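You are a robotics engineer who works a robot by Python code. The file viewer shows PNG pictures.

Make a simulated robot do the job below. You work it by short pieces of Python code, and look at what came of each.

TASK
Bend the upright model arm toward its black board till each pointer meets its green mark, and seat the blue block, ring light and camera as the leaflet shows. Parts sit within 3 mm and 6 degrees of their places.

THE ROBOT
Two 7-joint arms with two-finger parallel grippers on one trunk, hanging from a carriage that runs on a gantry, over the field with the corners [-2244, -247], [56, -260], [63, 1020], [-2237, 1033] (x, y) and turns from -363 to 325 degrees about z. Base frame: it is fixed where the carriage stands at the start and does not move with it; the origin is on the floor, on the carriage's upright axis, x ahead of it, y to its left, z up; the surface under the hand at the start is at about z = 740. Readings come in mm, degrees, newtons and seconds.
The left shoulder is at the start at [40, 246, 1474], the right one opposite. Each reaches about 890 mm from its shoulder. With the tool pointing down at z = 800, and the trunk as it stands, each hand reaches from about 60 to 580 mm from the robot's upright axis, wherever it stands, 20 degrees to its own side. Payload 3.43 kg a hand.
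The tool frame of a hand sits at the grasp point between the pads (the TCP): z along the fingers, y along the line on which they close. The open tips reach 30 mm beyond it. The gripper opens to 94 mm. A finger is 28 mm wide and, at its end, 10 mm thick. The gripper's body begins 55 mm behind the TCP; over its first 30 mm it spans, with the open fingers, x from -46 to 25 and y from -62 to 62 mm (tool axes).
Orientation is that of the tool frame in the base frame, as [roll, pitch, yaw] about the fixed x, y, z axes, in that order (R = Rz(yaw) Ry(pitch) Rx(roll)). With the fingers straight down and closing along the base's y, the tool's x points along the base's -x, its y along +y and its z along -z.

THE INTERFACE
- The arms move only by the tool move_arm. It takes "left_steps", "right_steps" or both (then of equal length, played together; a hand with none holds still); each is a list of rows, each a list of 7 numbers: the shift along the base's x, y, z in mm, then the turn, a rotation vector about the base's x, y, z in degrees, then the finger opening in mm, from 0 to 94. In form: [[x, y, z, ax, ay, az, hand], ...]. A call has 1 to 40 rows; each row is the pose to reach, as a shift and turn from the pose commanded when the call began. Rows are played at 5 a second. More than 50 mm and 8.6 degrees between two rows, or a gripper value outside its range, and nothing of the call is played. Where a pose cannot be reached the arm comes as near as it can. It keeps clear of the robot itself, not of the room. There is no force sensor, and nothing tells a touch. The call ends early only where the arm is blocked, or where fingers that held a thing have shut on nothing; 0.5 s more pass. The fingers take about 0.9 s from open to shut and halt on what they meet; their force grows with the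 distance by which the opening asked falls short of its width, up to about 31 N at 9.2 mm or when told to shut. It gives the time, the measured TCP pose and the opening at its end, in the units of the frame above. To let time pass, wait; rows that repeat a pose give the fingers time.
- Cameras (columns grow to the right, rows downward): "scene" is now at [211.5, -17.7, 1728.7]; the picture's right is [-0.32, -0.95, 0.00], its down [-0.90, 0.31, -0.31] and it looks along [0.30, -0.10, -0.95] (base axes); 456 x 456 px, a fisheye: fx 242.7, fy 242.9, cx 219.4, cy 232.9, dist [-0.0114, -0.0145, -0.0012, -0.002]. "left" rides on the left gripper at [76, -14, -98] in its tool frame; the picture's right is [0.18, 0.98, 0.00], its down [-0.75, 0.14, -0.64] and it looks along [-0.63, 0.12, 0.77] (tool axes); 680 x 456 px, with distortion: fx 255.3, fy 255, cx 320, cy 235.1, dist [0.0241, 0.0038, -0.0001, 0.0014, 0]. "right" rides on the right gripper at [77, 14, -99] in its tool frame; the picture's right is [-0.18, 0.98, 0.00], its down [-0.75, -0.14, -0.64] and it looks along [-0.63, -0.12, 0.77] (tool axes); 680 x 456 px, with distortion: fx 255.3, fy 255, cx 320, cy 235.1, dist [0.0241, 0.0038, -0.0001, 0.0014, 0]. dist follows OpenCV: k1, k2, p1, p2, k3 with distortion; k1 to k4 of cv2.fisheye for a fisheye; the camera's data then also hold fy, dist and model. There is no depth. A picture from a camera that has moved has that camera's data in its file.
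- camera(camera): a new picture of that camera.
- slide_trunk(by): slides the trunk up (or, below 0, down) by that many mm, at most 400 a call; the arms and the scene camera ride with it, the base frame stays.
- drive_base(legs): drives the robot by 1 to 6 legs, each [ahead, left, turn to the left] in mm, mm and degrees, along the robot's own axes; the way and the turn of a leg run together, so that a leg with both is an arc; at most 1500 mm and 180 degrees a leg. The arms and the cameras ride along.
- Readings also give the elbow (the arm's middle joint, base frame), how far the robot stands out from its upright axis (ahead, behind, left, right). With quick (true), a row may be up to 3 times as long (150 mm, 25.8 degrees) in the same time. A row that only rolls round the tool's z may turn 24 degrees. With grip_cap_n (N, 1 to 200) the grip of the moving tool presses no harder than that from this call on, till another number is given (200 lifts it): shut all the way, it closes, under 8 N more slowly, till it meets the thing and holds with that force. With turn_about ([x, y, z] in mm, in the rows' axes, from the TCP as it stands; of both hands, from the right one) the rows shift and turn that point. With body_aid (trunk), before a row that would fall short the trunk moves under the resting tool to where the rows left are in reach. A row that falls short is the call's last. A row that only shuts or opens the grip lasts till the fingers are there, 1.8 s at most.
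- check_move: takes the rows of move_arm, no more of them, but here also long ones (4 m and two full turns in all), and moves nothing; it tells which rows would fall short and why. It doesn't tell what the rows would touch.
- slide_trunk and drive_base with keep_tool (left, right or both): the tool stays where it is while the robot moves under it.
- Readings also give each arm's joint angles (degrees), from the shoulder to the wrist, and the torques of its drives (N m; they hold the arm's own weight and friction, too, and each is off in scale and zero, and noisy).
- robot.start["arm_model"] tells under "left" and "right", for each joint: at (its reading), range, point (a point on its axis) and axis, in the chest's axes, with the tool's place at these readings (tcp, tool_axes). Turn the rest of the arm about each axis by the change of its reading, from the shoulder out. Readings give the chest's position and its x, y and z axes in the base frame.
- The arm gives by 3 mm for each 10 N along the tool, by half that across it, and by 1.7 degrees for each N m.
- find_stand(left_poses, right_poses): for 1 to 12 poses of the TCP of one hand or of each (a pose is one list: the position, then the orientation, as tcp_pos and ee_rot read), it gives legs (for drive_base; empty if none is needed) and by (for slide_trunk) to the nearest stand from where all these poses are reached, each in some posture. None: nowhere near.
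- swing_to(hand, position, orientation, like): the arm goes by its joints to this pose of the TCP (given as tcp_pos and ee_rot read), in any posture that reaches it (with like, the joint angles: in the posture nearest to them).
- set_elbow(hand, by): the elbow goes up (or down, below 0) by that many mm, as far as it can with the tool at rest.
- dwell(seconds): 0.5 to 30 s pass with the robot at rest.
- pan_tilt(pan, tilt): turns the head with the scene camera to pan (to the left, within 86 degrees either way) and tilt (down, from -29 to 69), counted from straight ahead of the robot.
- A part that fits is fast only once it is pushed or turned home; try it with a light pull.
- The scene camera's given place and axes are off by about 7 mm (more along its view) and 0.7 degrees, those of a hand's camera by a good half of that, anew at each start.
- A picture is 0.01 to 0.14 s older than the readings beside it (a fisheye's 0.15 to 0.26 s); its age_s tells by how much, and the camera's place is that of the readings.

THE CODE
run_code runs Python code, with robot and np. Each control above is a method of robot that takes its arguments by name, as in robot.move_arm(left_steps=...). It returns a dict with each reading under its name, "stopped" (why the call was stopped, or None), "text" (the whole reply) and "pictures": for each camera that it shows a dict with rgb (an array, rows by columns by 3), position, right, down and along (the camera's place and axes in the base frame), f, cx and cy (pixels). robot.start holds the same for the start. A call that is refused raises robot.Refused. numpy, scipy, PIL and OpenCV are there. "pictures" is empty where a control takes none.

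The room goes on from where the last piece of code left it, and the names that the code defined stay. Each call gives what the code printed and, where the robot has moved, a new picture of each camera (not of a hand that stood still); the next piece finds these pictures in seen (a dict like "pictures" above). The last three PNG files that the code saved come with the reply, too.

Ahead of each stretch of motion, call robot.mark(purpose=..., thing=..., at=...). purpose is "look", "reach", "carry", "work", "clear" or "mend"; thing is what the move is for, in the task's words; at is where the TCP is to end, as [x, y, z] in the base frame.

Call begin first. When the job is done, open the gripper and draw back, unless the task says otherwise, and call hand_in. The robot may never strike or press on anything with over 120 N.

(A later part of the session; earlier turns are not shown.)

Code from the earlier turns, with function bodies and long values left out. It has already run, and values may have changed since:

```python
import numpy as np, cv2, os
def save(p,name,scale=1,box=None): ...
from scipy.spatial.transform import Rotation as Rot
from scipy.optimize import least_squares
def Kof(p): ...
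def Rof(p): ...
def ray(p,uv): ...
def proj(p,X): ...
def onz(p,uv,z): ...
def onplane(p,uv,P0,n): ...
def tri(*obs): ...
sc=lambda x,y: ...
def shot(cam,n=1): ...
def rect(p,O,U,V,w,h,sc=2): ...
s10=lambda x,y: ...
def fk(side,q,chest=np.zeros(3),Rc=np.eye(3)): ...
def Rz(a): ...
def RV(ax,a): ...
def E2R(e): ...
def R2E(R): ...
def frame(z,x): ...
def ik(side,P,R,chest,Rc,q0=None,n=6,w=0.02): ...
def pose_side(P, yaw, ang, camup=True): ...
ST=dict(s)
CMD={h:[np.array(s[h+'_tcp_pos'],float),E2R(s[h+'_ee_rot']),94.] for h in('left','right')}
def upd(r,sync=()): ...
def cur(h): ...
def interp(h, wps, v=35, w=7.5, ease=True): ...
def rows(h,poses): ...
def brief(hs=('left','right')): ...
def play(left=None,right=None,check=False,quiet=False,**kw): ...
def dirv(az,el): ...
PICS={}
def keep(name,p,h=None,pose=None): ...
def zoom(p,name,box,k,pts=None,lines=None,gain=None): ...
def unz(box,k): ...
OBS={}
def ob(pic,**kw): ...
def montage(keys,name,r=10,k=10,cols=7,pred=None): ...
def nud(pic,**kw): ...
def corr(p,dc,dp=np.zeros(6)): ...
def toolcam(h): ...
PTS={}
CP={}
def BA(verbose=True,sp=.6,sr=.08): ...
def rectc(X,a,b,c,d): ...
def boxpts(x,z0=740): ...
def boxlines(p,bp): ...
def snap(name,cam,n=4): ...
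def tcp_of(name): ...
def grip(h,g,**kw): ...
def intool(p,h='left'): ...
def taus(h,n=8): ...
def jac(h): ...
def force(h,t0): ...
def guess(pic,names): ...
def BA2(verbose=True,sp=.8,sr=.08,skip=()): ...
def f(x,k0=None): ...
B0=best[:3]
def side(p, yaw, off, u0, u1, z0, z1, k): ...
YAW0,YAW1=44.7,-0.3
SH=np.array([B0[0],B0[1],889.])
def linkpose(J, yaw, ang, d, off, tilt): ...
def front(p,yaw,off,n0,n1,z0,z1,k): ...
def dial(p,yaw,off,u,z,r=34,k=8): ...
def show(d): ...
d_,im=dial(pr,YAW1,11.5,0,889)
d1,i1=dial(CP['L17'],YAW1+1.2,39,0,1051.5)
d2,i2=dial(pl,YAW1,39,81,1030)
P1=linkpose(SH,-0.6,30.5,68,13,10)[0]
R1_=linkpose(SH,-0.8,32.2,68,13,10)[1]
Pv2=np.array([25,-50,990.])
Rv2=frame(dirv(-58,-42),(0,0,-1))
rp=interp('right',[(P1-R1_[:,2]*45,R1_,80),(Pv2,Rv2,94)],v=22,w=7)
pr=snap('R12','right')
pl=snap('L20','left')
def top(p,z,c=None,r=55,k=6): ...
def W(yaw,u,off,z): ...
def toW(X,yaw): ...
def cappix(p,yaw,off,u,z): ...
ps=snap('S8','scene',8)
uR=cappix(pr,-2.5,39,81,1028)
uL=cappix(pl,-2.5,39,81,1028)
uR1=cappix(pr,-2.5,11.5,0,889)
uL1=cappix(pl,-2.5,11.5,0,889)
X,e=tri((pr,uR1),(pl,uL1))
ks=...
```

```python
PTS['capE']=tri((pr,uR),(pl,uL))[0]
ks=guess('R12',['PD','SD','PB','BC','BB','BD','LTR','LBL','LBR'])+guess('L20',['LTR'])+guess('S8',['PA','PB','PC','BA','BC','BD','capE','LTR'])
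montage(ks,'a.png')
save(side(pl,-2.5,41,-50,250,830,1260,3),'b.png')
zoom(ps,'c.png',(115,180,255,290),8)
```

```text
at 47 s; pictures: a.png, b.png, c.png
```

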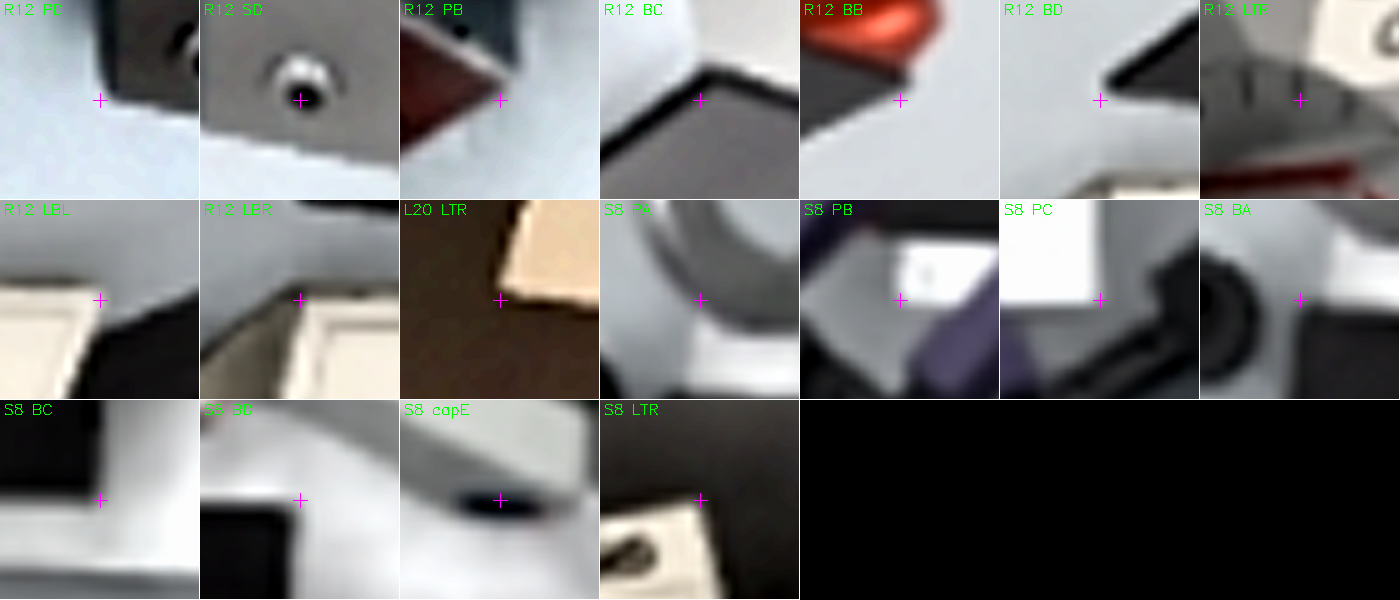

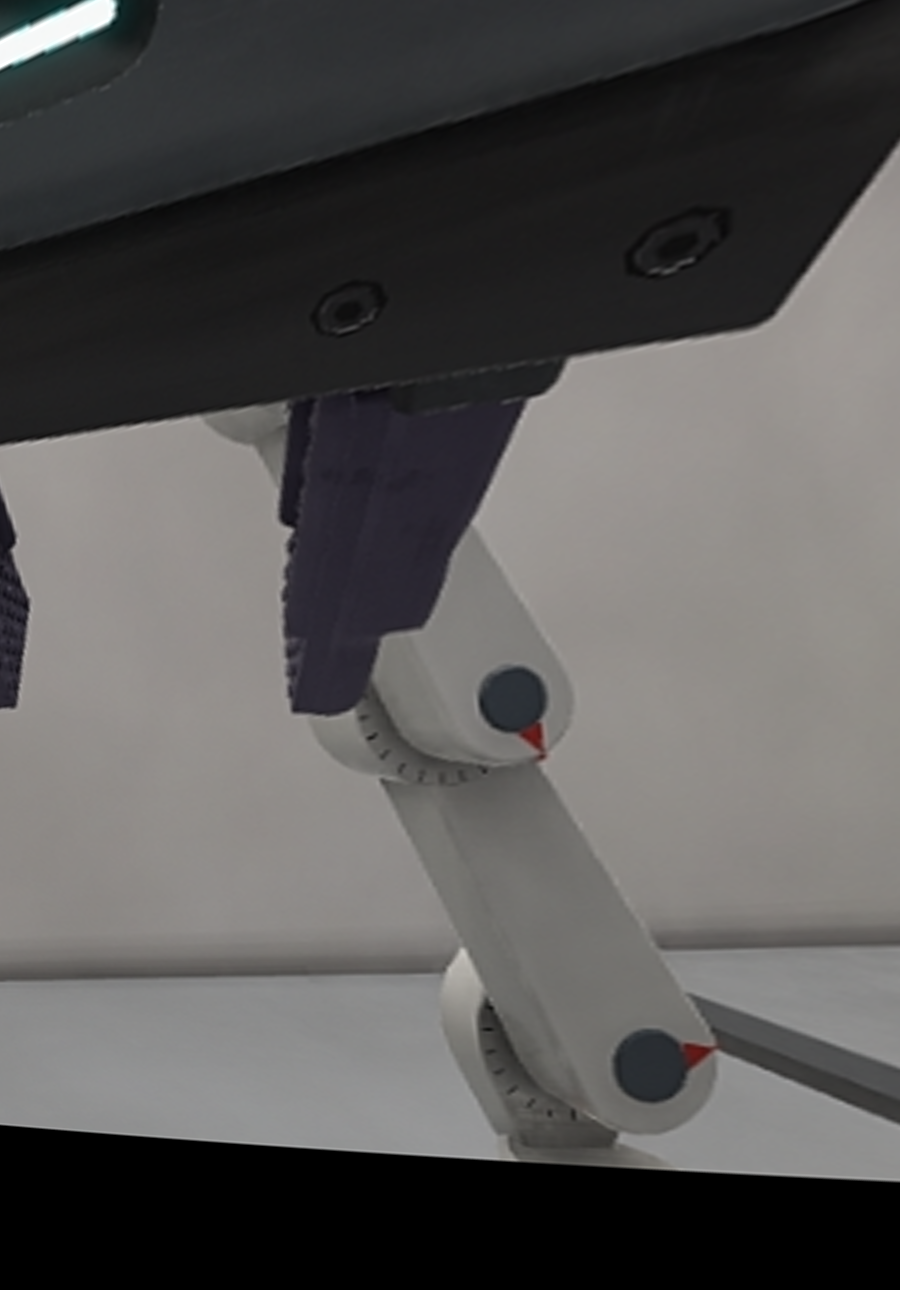

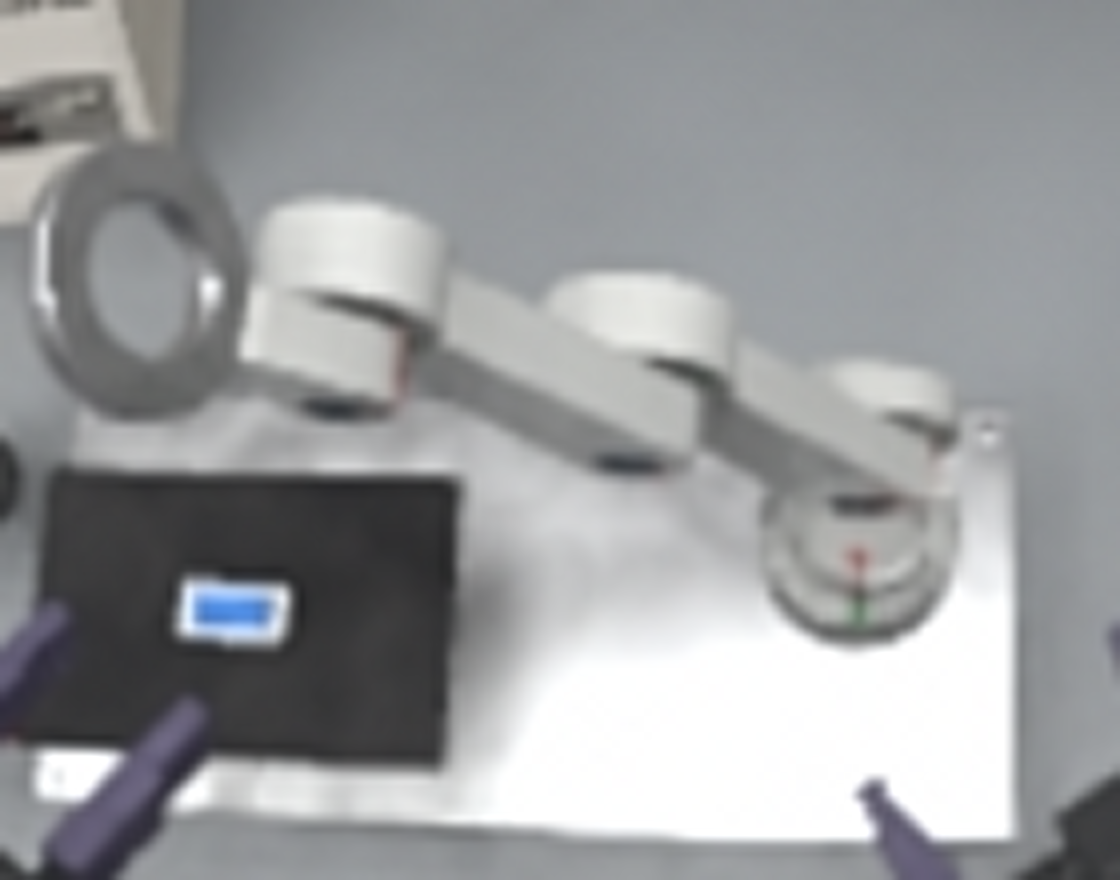

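```python
nud('R12',PD=(6,-3),SD=(5,-5),PB=(10,-16),BC=(8,-19),BB=(14,-11),BD=(3,-9),LBL=(2,-11),LBR=(3,-3));del OBS[('R12','LTR')]
nud('L20',LTR=(-2,-8));del OBS[('S8','PA')]
nud('S8',PB=(-5,5),PC=(-2,5),BA=(-3,8),BC=(-3,0),BD=(-5,5),capE=(0,3),LTR=(-2,0))
BA2(verbose=False)
pr,pl,ps=CP['R12'],CP['L20'],CP['S8']
sol=least_squares(f,[86,-185,810,42,90],args=(6,));print(sol.x)
print(toW(PTS['capE'],YAW1),toW(PTS['capS'],YAW1))
a=unz((115,180),8)
for nm,u in(('wrist cap',a(340,406)),('holder',a(140,279))):
    for y in(-1.5,-2.5):
        X=onplane(ps,u,SH,dirv(y,-30.3));w=toW(X,y);print(nm,y,w,np.hypot(w[0],w[2]-889))
save(np.hstack([top(pr,810),top(pr,839.2)]),'a.png')
```

```text
cost 43.15063980768938 finger [13.65 29.84  0.83 -0.07]
left [  3.24   3.31 -11.5   -0.07   0.05  -0.32] +- [0.32 0.53 0.61 0.09 0.1  0.07]
right [ 1.86 -1.04  2.36  0.45  0.32  0.06] +- [0.33 0.54 0.65 0.1  0.09 0.07]
None [  1.61   0.24 -14.2   -0.36   0.72   0.71] +- [4.01 4.07 3.29 0.26 0.25 0.18]
PA [ 485.09 -261.8   750.4 ] +- [0.43 0.49 0.71]
SA [ 473.62 -250.45  752.07] +- [0.43 0.46 0.72]
BA [ 462.11 -200.04  830.56] +- [0.39 0.41 0.67]
knob [501.26 -94.12 814.84] +- [0.44 0.46 0.77]
K1 [ 602.63 -129.04  751.1 ] +- [0.52 0.56 1.08]
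K3 [ 613.38 -165.23  750.96] +- [0.54 0.6  1.05]
PD [  11.64 -259.33  750.46] +- [0.56 0.75 0.72]
SD [  23.42 -248.52  752.06] +- [0.56 0.76 0.73]
BD [ 262.35 -198.96  830.55] +- [0.69 0.48 0.69]
BB [462.82 -68.66 830.59] +- [0.4  0.45 0.68]
BC [263.   -67.67 830.46] +- [0.61 0.44 0.67]
LBR [ 451.44 -372.51  744.28] +- [0.61 0.84 1.03]
LTR [ 467.78 -521.68 1004.88] +- [0.95 1.54 1.1 ]
LBL [ 871.27 -329.39  743.24] +- [2.87 2.2  2.72]
PB [486.17 -53.99 750.43] +- [0.47 0.49 0.72]
PC [ 12.72 -51.51 750.4 ] +- [0.57 0.85 0.74]
F [ 363.69 -134.8   831.85] +- [ 8.65  6.29 36.54]
G0 [  86.77 -144.84  809.63] +- [0.95 1.02 0.9 ]
cap1 [  79.16 -177.64  888.69] +- [0.98 1.24 0.73]
tip1 [  61.33 -195.    882.27] +- [0.92 1.34 0.75]
tip0 [  66.21 -164.48  838.9 ] +- [1.45 1.93 1.34]
capE [ 167.31 -147.41 1027.44] +- [0.72 0.76 0.75]
capS [  87.18 -172.88  888.98] +- [0.63 0.95 0.8 ]
[  86.68 -185.49  809.58   42.22   89.68]
[  80.72   38.31 1027.44] [  0.72  12.42 888.98]
wrist cap -1.5 [ 148.73   62.33 1143.52] 294.7929240613555
wrist cap -2.5 [ 147.99   64.51 1142.25] 293.3152043832295
holder -1.5 [ 187.65   52.24 1210.13] 371.93722631727593
holder -2.5 [ 187.11   55.14 1209.19] 370.8524120366972
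at 47 s; pictures: a.png
```

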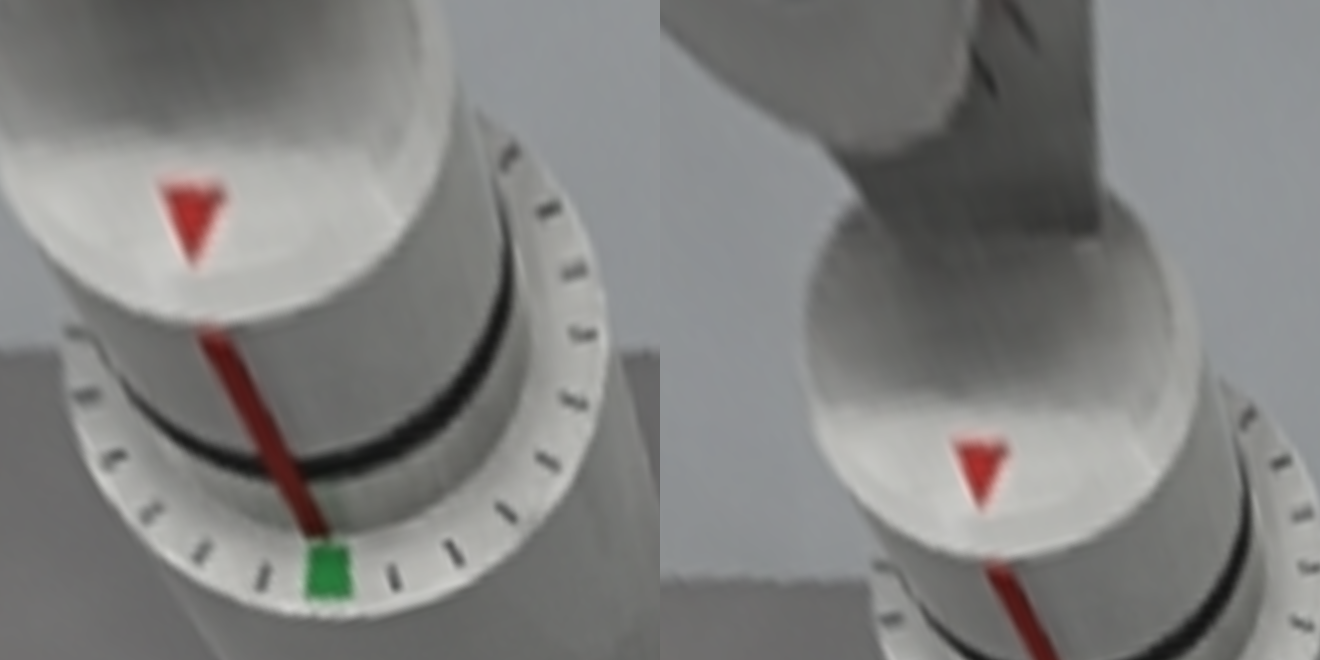

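```python
B0=sol.x[:3];SH=np.array([B0[0],B0[1],889.])
ELJ=lambda y,a_=30.1:SH+160*dirv(y,90-a_)
Y=-2.0
Pg,Rg=linkpose(ELJ(Y),Y,30.1,70,41,10)
lp=interp('left',[(Pg-Rg[:,2]*62+[12,0,-5],Rg,70),(Pg-Rg[:,2]*38,Rg,70),(Pg,Rg,66)],v=22,w=6)
arc=[(*linkpose(ELJ(YAW1),YAW1,a_,70,41,10),0) for a_ in np.linspace(30,125,13)]
play(left=lp+arc,check=True)
robot.mark(purpose='reach',thing='model arm',at=Pg.tolist())
r=play(left=lp)
pl=snap('L21','left');pr=snap('R13','right')
d_,im=dial(pl,Y,40.5,80,1027.5);show(d_)
save(side(pl,Y,39,30,170,990,1150,5),'a.png')
```

```text
CHECK 24 every row is in reach
left [205.7, -149.1, 1086.9] [-107.0, 58.7, 158.3] grip 67.3 q [-8.5, 23.3, -46.9, 126.8, 23.3, -24.9, 33.3] tau [4.36, 0.01, 1.87, 11.05, -0.01, 1.17, 0.04] elbow [385.5, 350.2, 1056.3] err [ 2.31 -0.56 -1.08] [ 0.06 -0.31 -0.05]
t 49.2 base [45.1, 238.4, -69.7] chest [44.4, 240.2, 1376.8] stopped None
{'u': 78.03, 'z': 1028.05, 'rcap': 11.23, 'ang': -59.41}
at 49 s; pictures: scene, left, a.png
```

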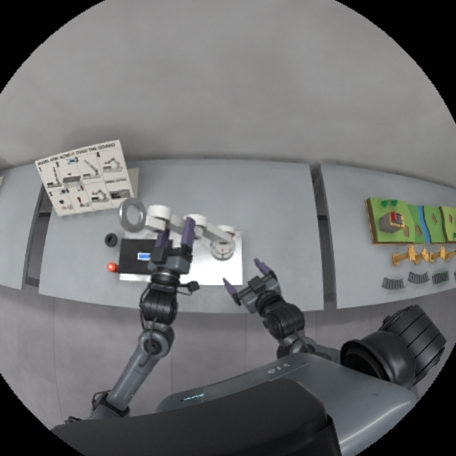

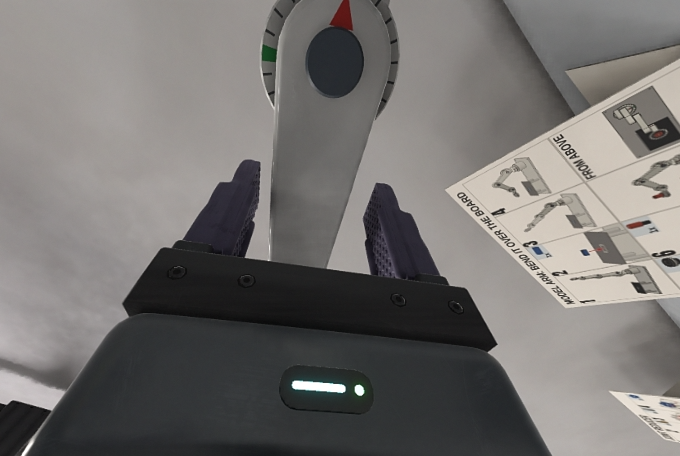

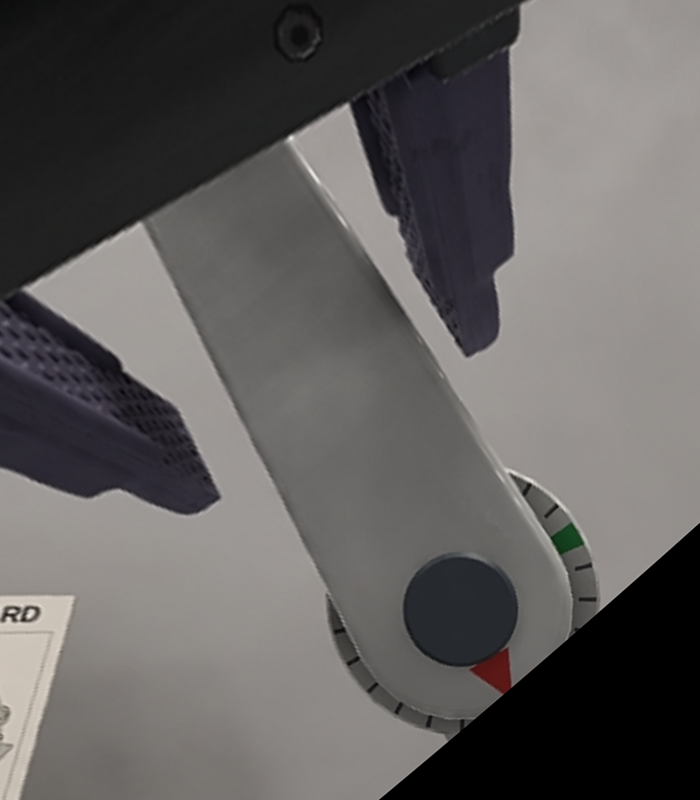

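```python
def tocmd(name,X):
    h=PICS[name]['hand'];P,R=tcp_of(name);xt=(np.array(X)-P)@R
    return CMD[h][0]+CMD[h][1]@xt,xt
Xc,xt=tocmd('L21',W(Y,d_['u'],40.5,d_['z']));print(xt,toW(Xc,Y),tcp_of('L21')[0]-CMD['left'][0])
print(proj(pl,PTS['LTR']),proj(pl,PTS['LBL']))
def status(p,y=YAW1,name='c.png'):
    d1,i1=dial(p,y,12,0,889);d2,i2=dial(p,y,40.5,80,1027.5);show(d1);show(d2)
    save(np.hstack([top(p,810,B0+[0,20,0],r=34,k=8),i1,i2]),name)
status(pr,Y)
```

```text
[68.41 -4.38 10.85] [  76.83   42.19 1030.26] [ 0.8  -1.79 -1.99]
[444.46 189.55] [883.49 278.32]
{'u': 0.05, 'z': 889.38, 'rcap': 13.78, 'ang': 15.32}
{'u': 79.58, 'z': 1028.48, 'rcap': 11.39, 'ang': -59.36}
at 49 s; pictures: c.png
```

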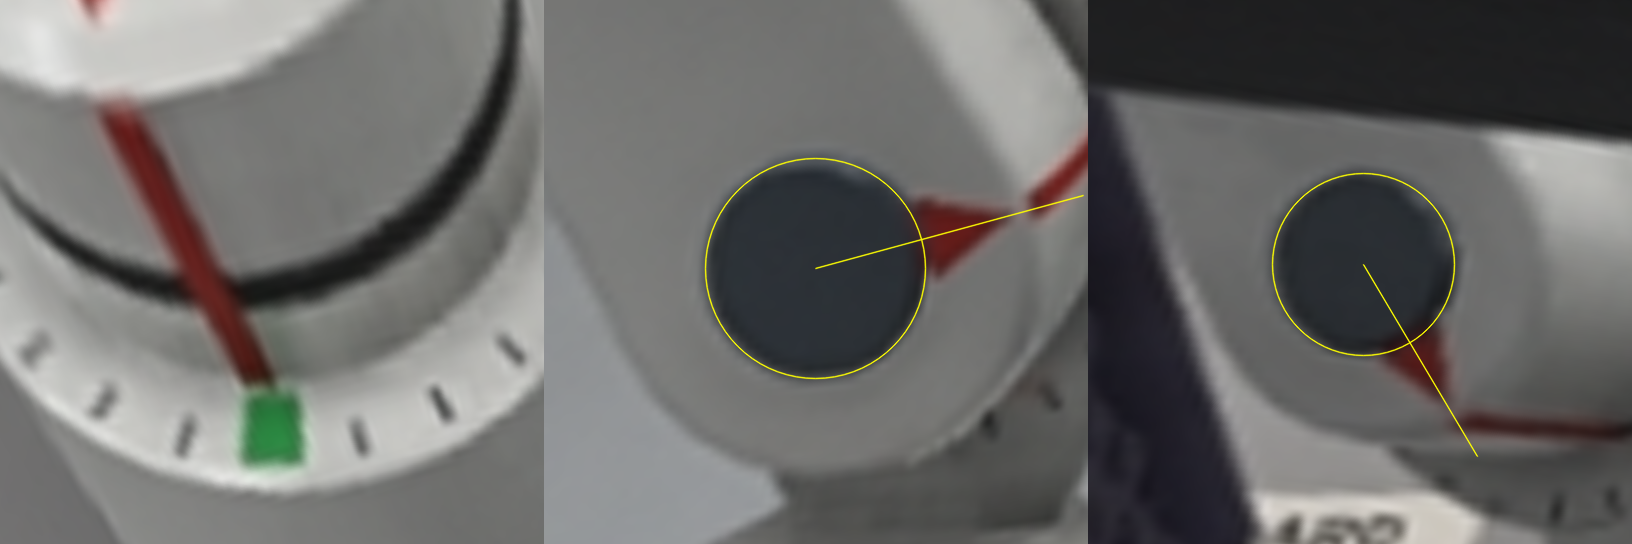

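```python
OFF=CMD['left'][1]@np.array([-0.5,-4.2,0])
def elpose(y,a_,lead,sh=30.1,off=None):
    off=OFF if off is None else off
    return linkpose(ELJ(y,sh),y,a_,70,41,10)[0]+off,linkpose(ELJ(y,sh),y,a_+lead,70,41,10)[1]
robot.mark(purpose='work',thing='model arm',at=elpose(YAW1,120,0)[0].tolist())
tl0=np.array(ST['left_joint torques'])
r=play(left=[(*elpose(Y,30.1,0),60),(*elpose(Y,30.1,0),0)])
print('force',force('left',tl0))
def capt(name,y=YAW1,off=40.5,u=80,z=1027.5):
    d_,im=dial(CP[name],y,off,u,z);show(d_);print('cap in tool',tocmd(name,W(y,d_['u'],off,d_['z']))[1]);return im
pl=snap('L22','left');i0=capt('L22',Y)
r=play(left=[(*elpose(y,a_,l_),0) for y,a_,l_ in[(-2,30.5,3.5),(-1.7,34,4),(-1.4,39,4),(-1.0,44,4),(-0.7,49,4),(-0.3,54,4)]])
pl=snap('L23','left');pr=snap('R14','right');i1=capt('L23');save(np.hstack([i0,i1]),'a.png');status(pr)
print('force',force('left',tl0))
```

```text
left [202.5, -149.5, 1089.8] [-106.9, 58.3, 158.5] grip 43.8 q [-8.7, 22.7, -47.3, 127.3, 23.7, -25.4, 32.7] tau [4.78, -0.89, 0.68, 11.71, -0.59, 1.32, -0.03] elbow [383.9, 351.4, 1059.2] err [ 2.5  -0.99 -0.72] [0.16 0.08 0.06]
t 51.0 base [45.2, 238.4, -69.7] chest [44.6, 240.1, 1376.8] stopped None
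force [-2.53 -0.45  0.85]
{'u': 78.19, 'z': 1028.13, 'rcap': 11.22, 'ang': -58.96}
cap in tool [69.32  0.64 12.27]
left [223.9, -147.0, 1074.0] [-96.7, 33.0, 168.1] grip 45.3 q [-11.9, 24.4, -41.4, 124.5, 16.8, -17.3, 63.6] tau [-0.08, 1.01, -0.59, 8.57, -0.56, 0.23, 0.78] elbow [389.2, 370.8, 1064.5] err [ 3.52 -1.82  2.9 ] [ 0.1  -1.6   0.42]
t 52.7 base [45.2, 238.4, -69.7] chest [45.2, 238.3, 1378.0] stopped None
{'u': 82.41, 'z': 1026.67, 'rcap': 10.88, 'ang': -40.78}
cap in tool [68.32  9.75  8.24]
{'u': 0.54, 'z': 889.26, 'rcap': 13.71, 'ang': 15.25}
{'u': 80.7, 'z': 1025.58, 'rcap': 10.81, 'ang': -32.58}
force [-0.73  7.33 -4.87]
at 53 s; pictures: scene, left, a.png, c.png
```

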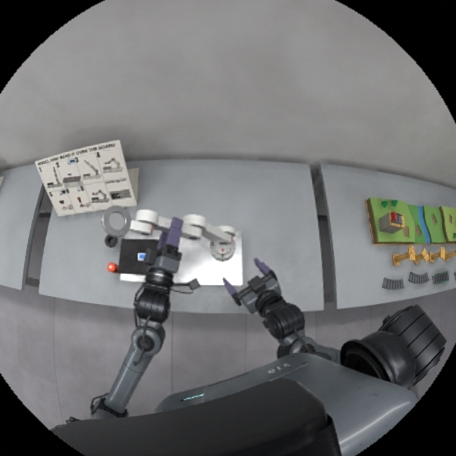

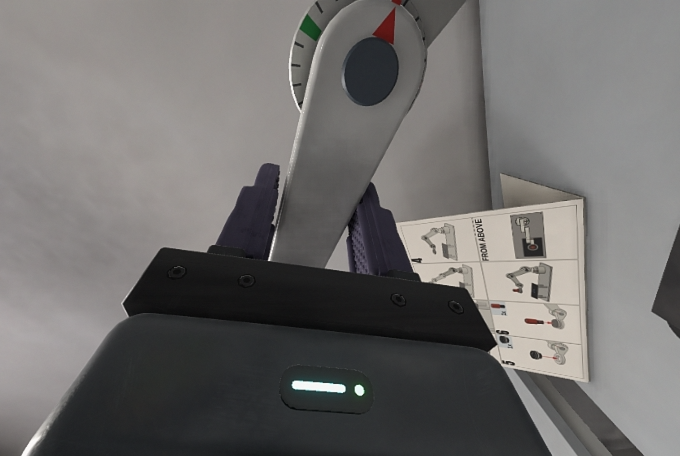

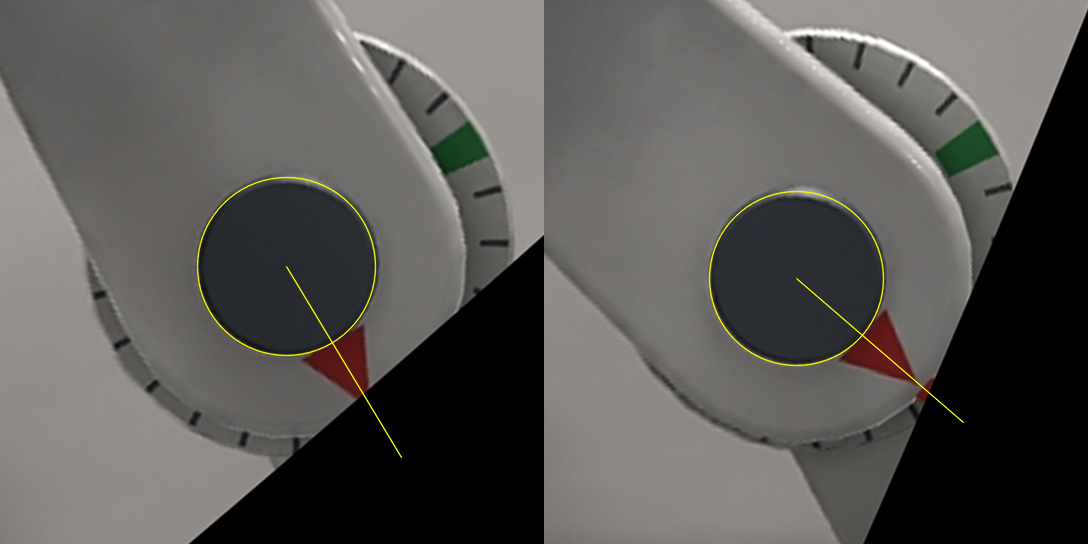

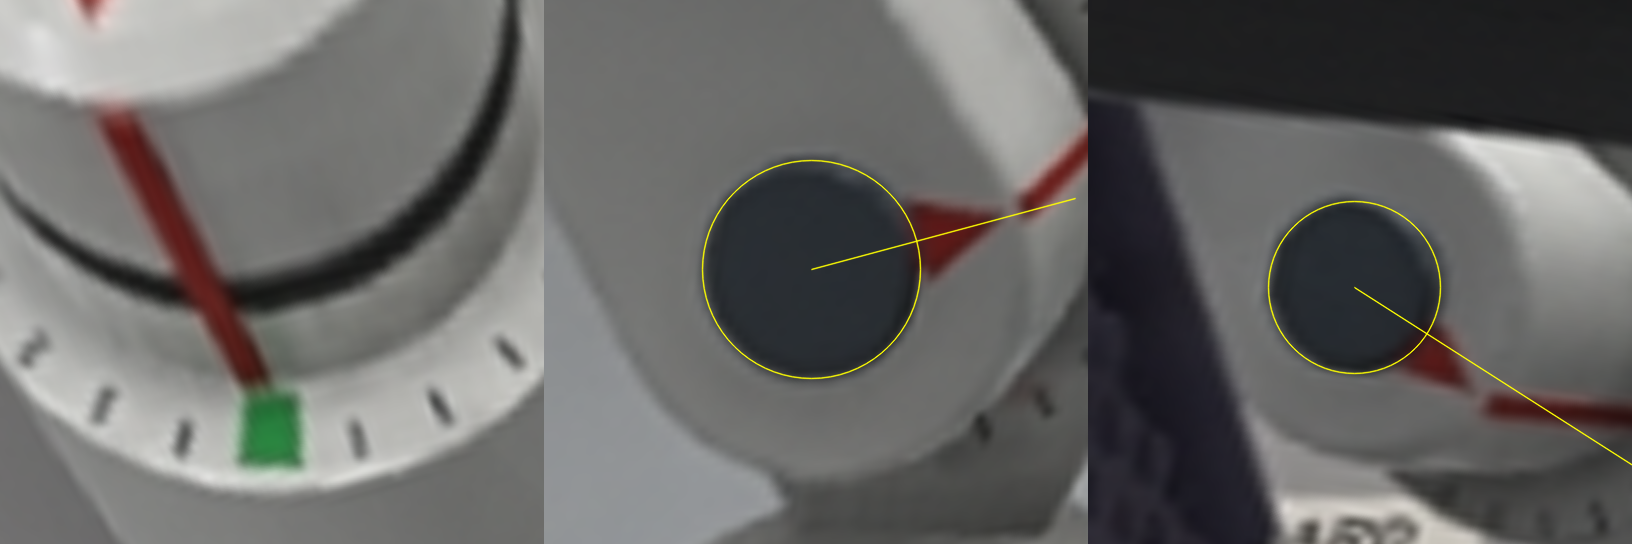

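```python
def blob(p,X,kind,r=7,k=8,plane='z',yaw=0):
    im=rect(p,(X[0]+r,X[1]-r,X[2]),(-1,0,0),(0,1,0),2*r,2*r,k).astype(float)
    w=(im[...,0]-(im[...,1]+im[...,2])/2) if kind=='r' else (im[...,1]-(im[...,0]+im[...,2])/2)
    w=np.clip(w-0.3*w.max(),0,None);yy,xx=np.mgrid[:w.shape[0],:w.shape[1]]
    return np.array([X[0]+r-(w*xx).sum()/w.sum()/k,X[1]-r+(w*yy).sum()/w.sum()/k,X[2]])
def stripe(p,yaw):
    # lateral place of the base pointer's stripe on a plane tangent to the turret
    im=rect(p,W(yaw,8,35,836),-dirv(yaw,0),(0,0,-1),16,24,8).astype(float)
    w=im[...,0]-(im[...,1]+im[...,2])/2;w=np.clip(w-0.3*w.max(),0,None);xx=np.arange(w.shape[1])
    return 8-(w*xx).sum()/w.sum()/8
def baseyaw(n,y0=YAW1):
    p=dict(CP[n]);g=blob(p,W(YAW1,0,40.7,810),'g');p['position']=p['position']-(g-W(YAW1,0,40.7,810))
    t=blob(p,W(y0,0,23,839.5),'r',r=9)-B0
    print(n,'green off',(g-W(YAW1,0,40.7,810))[:2],'tri r',round(np.hypot(*t[:2]),2),'yaw tri',round(np.degrees(np.arctan2(t[1],t[0]))-90,2),'yaw stripe',round(y0-np.degrees(stripe(p,y0)/35),2))
    return p
for n in('R2','R3','R5','R6'): baseyaw(n,YAW0)
for n in('R12','R13','R14'):
    p=baseyaw(n);show(dial(p,-2.5,12,0,889)[0]);show(dial(p,-2.5,40.5,80,1027.5)[0])
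```

```text
R2 green off [-0.47 -0.22] tri r 22.98 yaw tri 43.72 yaw stripe 43.76
R3 green off [-0.75  0.03] tri r 22.74 yaw tri 43.52 yaw stripe 43.6
R5 green off [ 0.12 -0.82] tri r 22.85 yaw tri 43.89 yaw stripe 43.94
R6 green off [ 0.08 -0.87] tri r 22.91 yaw tri 43.53 yaw stripe 43.78
R12 green off [-0.2   0.11] tri r 23.31 yaw tri -3.41 yaw stripe -2.48
{'u': 0.48, 'z': 888.59, 'rcap': 13.83, 'ang': 15.64}
{'u': 80.03, 'z': 1027.79, 'rcap': 11.35, 'ang': -59.59}
R13 green off [-0.28 -0.83] tri r 23.13 yaw tri -3.54 yaw stripe -2.77
{'u': 0.63, 'z': 888.99, 'rcap': 13.86, 'ang': 15.48}
{'u': 81.0, 'z': 1028.73, 'rcap': 11.53, 'ang': -59.19}
R14 green off [-0.09 -0.69] tri r 23.15 yaw tri -3.72 yaw stripe -3.17
{'u': 0.55, 'z': 888.93, 'rcap': 13.88, 'ang': 15.84}
{'u': 82.99, 'z': 1026.14, 'rcap': 11.23, 'ang': -40.97}
at 53 s; pictures: none, as the robot has not moved
```

```python
r=play(left=[(*elpose(YAW1,a_,l_),0) for a_,l_ in zip(np.linspace(54,117,13)[1:],np.linspace(4,7,13)[1:])])
pl=snap('L24','left');pr=snap('R15','right');i1=capt('L24',-2);status(pr)
save(np.hstack([i1,side(pl,-2,12,44,116,993,1061,8)]),'a.png')
p=baseyaw('R15');show(dial(p,-2,12,0,889)[0]);show(dial(p,-2,40.5,80,1027.5)[0])
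```

```text
left [234.1, -145.0, 1000.0] [-84.3, -32.1, 168.1] grip 46.8 q [-17.9, 16.4, -31.9, 107.2, 6.4, 11.1, 126.8] tau [1.26, -3.28, -5.71, 10.24, -2.92, 1.16, 0.47] elbow [335.0, 386.9, 1054.5] err [7.98 0.21 1.82] [ 0.53 -1.46 -0.12]
t 55.7 base [45.2, 238.4, -69.7] chest [46.1, 239.8, 1376.9] stopped None
{'u': 81.39, 'z': 1025.89, 'rcap': 11.29, 'ang': 25.27}
cap in tool [66.7  11.41 13.37]
{'u': -0.72, 'z': 888.51, 'rcap': 13.68, 'ang': 17.25}
{'u': 81.57, 'z': 1025.38, 'rcap': 11.14, 'ang': 25.28}
R15 green off [-1.67  0.1 ] tri r 23.06 yaw tri -2.49 yaw stripe -1.59
{'u': 0.59, 'z': 888.55, 'rcap': 13.79, 'ang': 17.7}
{'u': 84.35, 'z': 1025.71, 'rcap': 11.43, 'ang': 24.41}
at 56 s; pictures: scene, left, c.png, a.png
```

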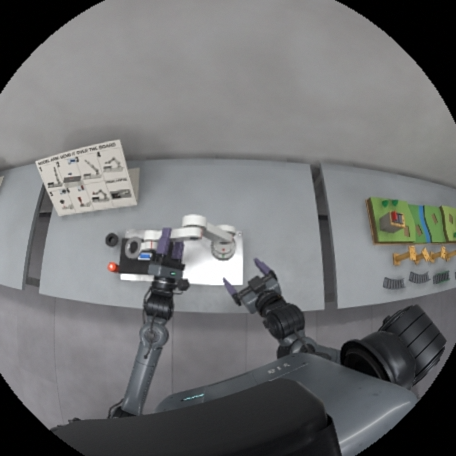

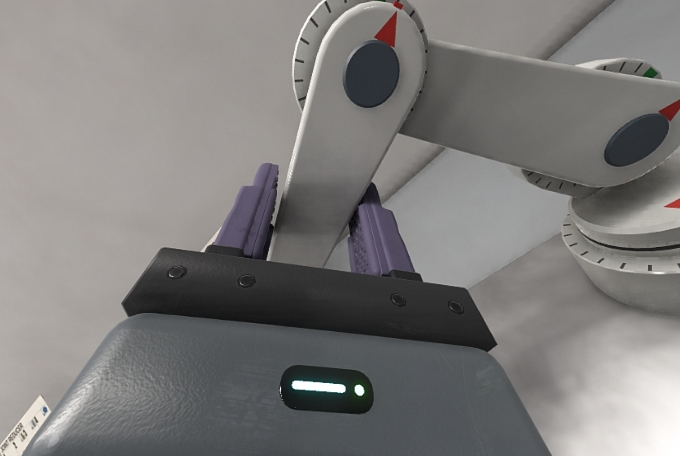

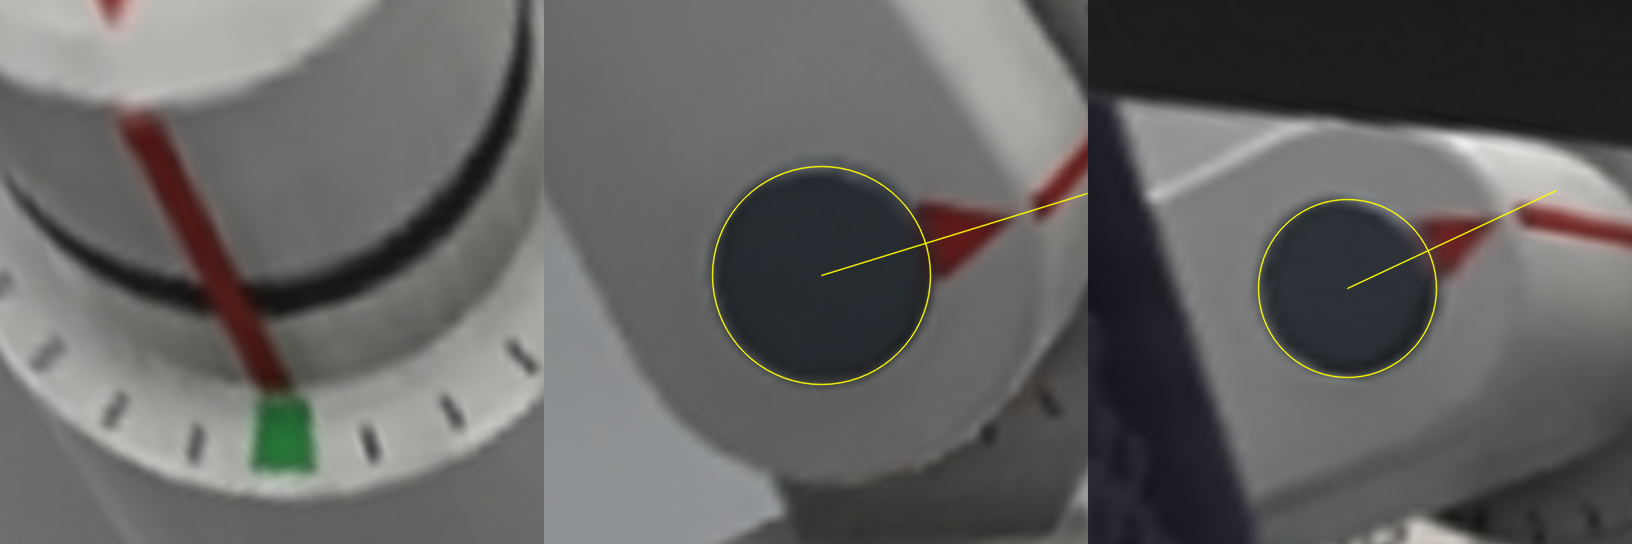

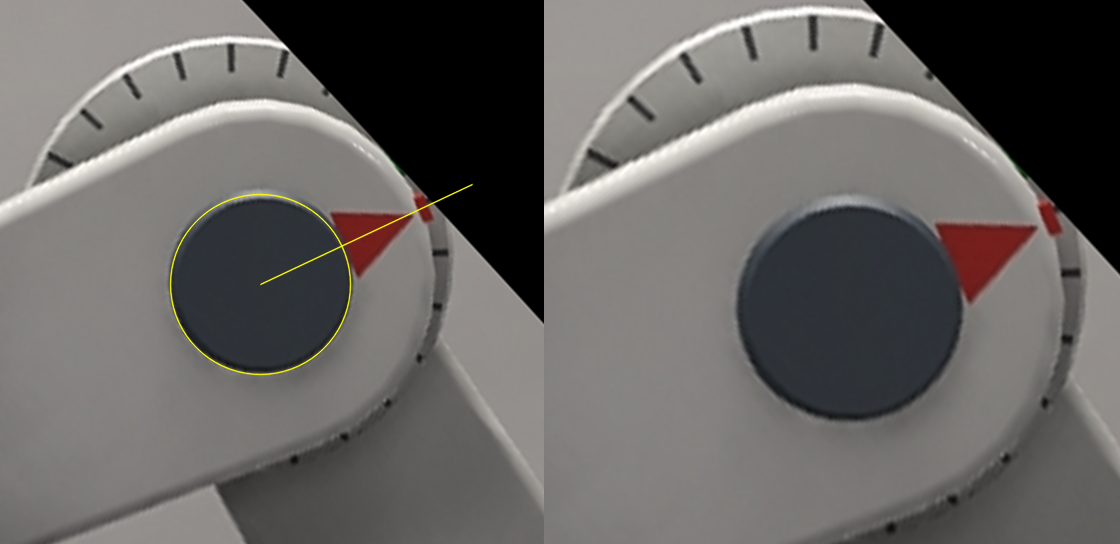

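```python
l2=dirv(YAW1,-30)
r=play(left=[(*elpose(YAW1+.2,119.5,7.2,off=OFF-l2*1.5),0),(*elpose(YAW1+.3,122,7.3,off=OFF-l2*3),0)])
def both(nl,nr,y=-1):
    pl=snap(nl,'left');pr=snap(nr,'right');i1=capt(nl,y)
    p=baseyaw(nr);status(p,y)
    save(np.hstack([i1,side(pl,y,12,44,116,993,1061,8),side(p,y,12,44,116,993,1061,8)]),'a.png')
both('L25','R16')
```

```text
left [231.2, -143.3, 994.7] [-83.5, -37.0, 168.5] grip 46.8 q [-18.9, 14.5, -31.4, 106.2, 6.6, 12.3, 130.0] tau [2.82, -5.17, -7.63, 12.51, -4.05, 1.92, 0.54] elbow [324.9, 388.6, 1054.4] err [10.9   1.15  0.34] [ 0.89 -1.82  0.36]
t 56.4 base [45.2, 238.4, -69.7] chest [46.4, 239.9, 1376.8] stopped None
{'u': 81.56, 'z': 1028.27, 'rcap': 11.27, 'ang': 29.81}
cap in tool [66.57 11.74 12.78]
R16 green off [-1.64  0.17] tri r 23.08 yaw tri -1.59 yaw stripe -0.82
{'u': 0.53, 'z': 888.61, 'rcap': 13.79, 'ang': 17.44}
{'u': 83.93, 'z': 1025.64, 'rcap': 11.39, 'ang': 29.13}
at 56 s; pictures: scene, left, c.png, a.png
```

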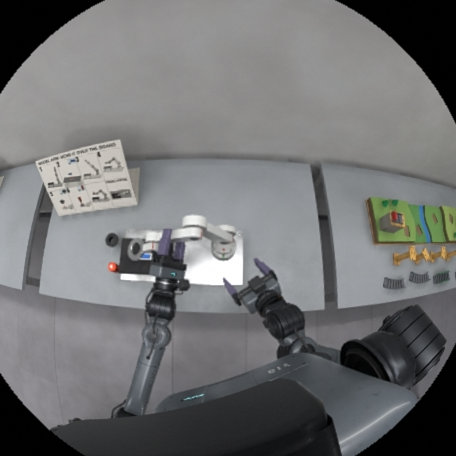

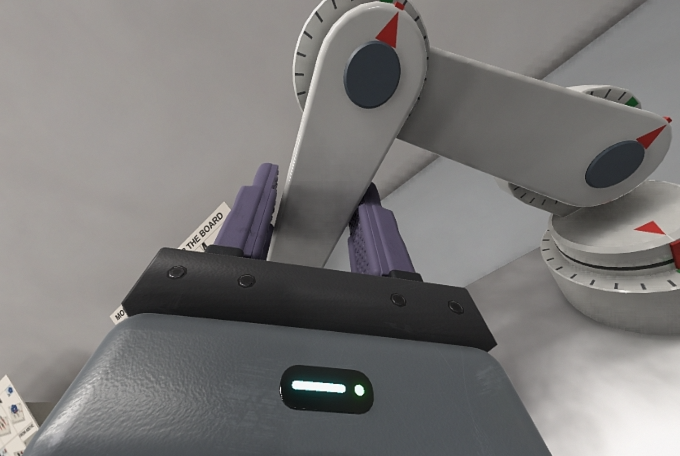

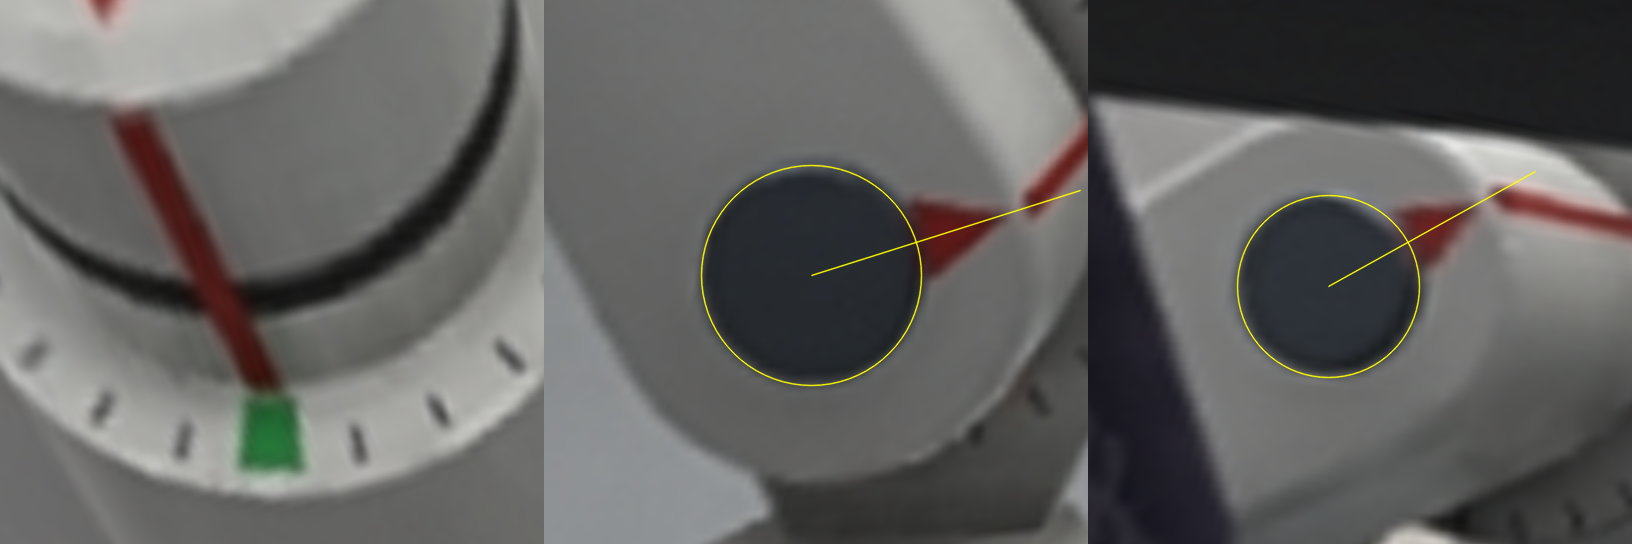

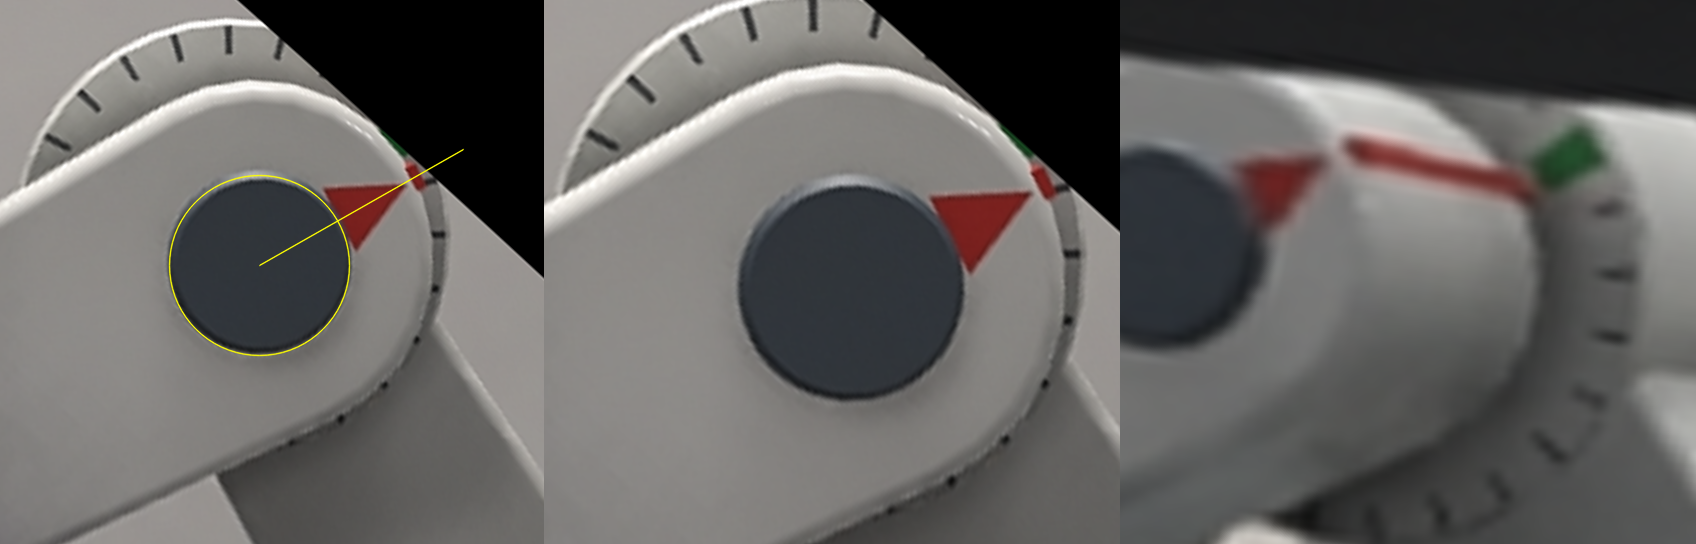

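```python
r=play(left=[(*elpose(YAW1+.1,122,7.3,off=OFF-l2*5.5),0),(*elpose(YAW1-.1,122,7.3,off=OFF-l2*8),0)])
both('L26','R17')
```

```text
left [231.1, -143.2, 994.7] [-83.7, -37.1, 168.8] grip 47.3 q [-19.0, 14.3, -31.5, 106.2, 6.7, 12.1, 130.0] tau [3.63, -7.4, -11.16, 16.05, -6.05, 3.19, 0.56] elbow [324.6, 390.5, 1052.2] err [14.85  2.2  -2.16] [ 1.07 -1.76  0.94]
t 57.0 base [45.3, 238.4, -69.7] chest [47.7, 241.6, 1376.2] stopped None
{'u': 80.43, 'z': 1026.3, 'rcap': 11.28, 'ang': 29.9}
cap in tool [66.5  11.86 12.72]
R17 green off [ 0.72 -1.56] tri r 22.84 yaw tri -1.77 yaw stripe -0.9
{'u': 0.35, 'z': 888.95, 'rcap': 13.81, 'ang': 17.75}
{'u': 84.18, 'z': 1027.05, 'rcap': 11.5, 'ang': 29.41}
at 57 s; pictures: scene, c.png, a.png
```

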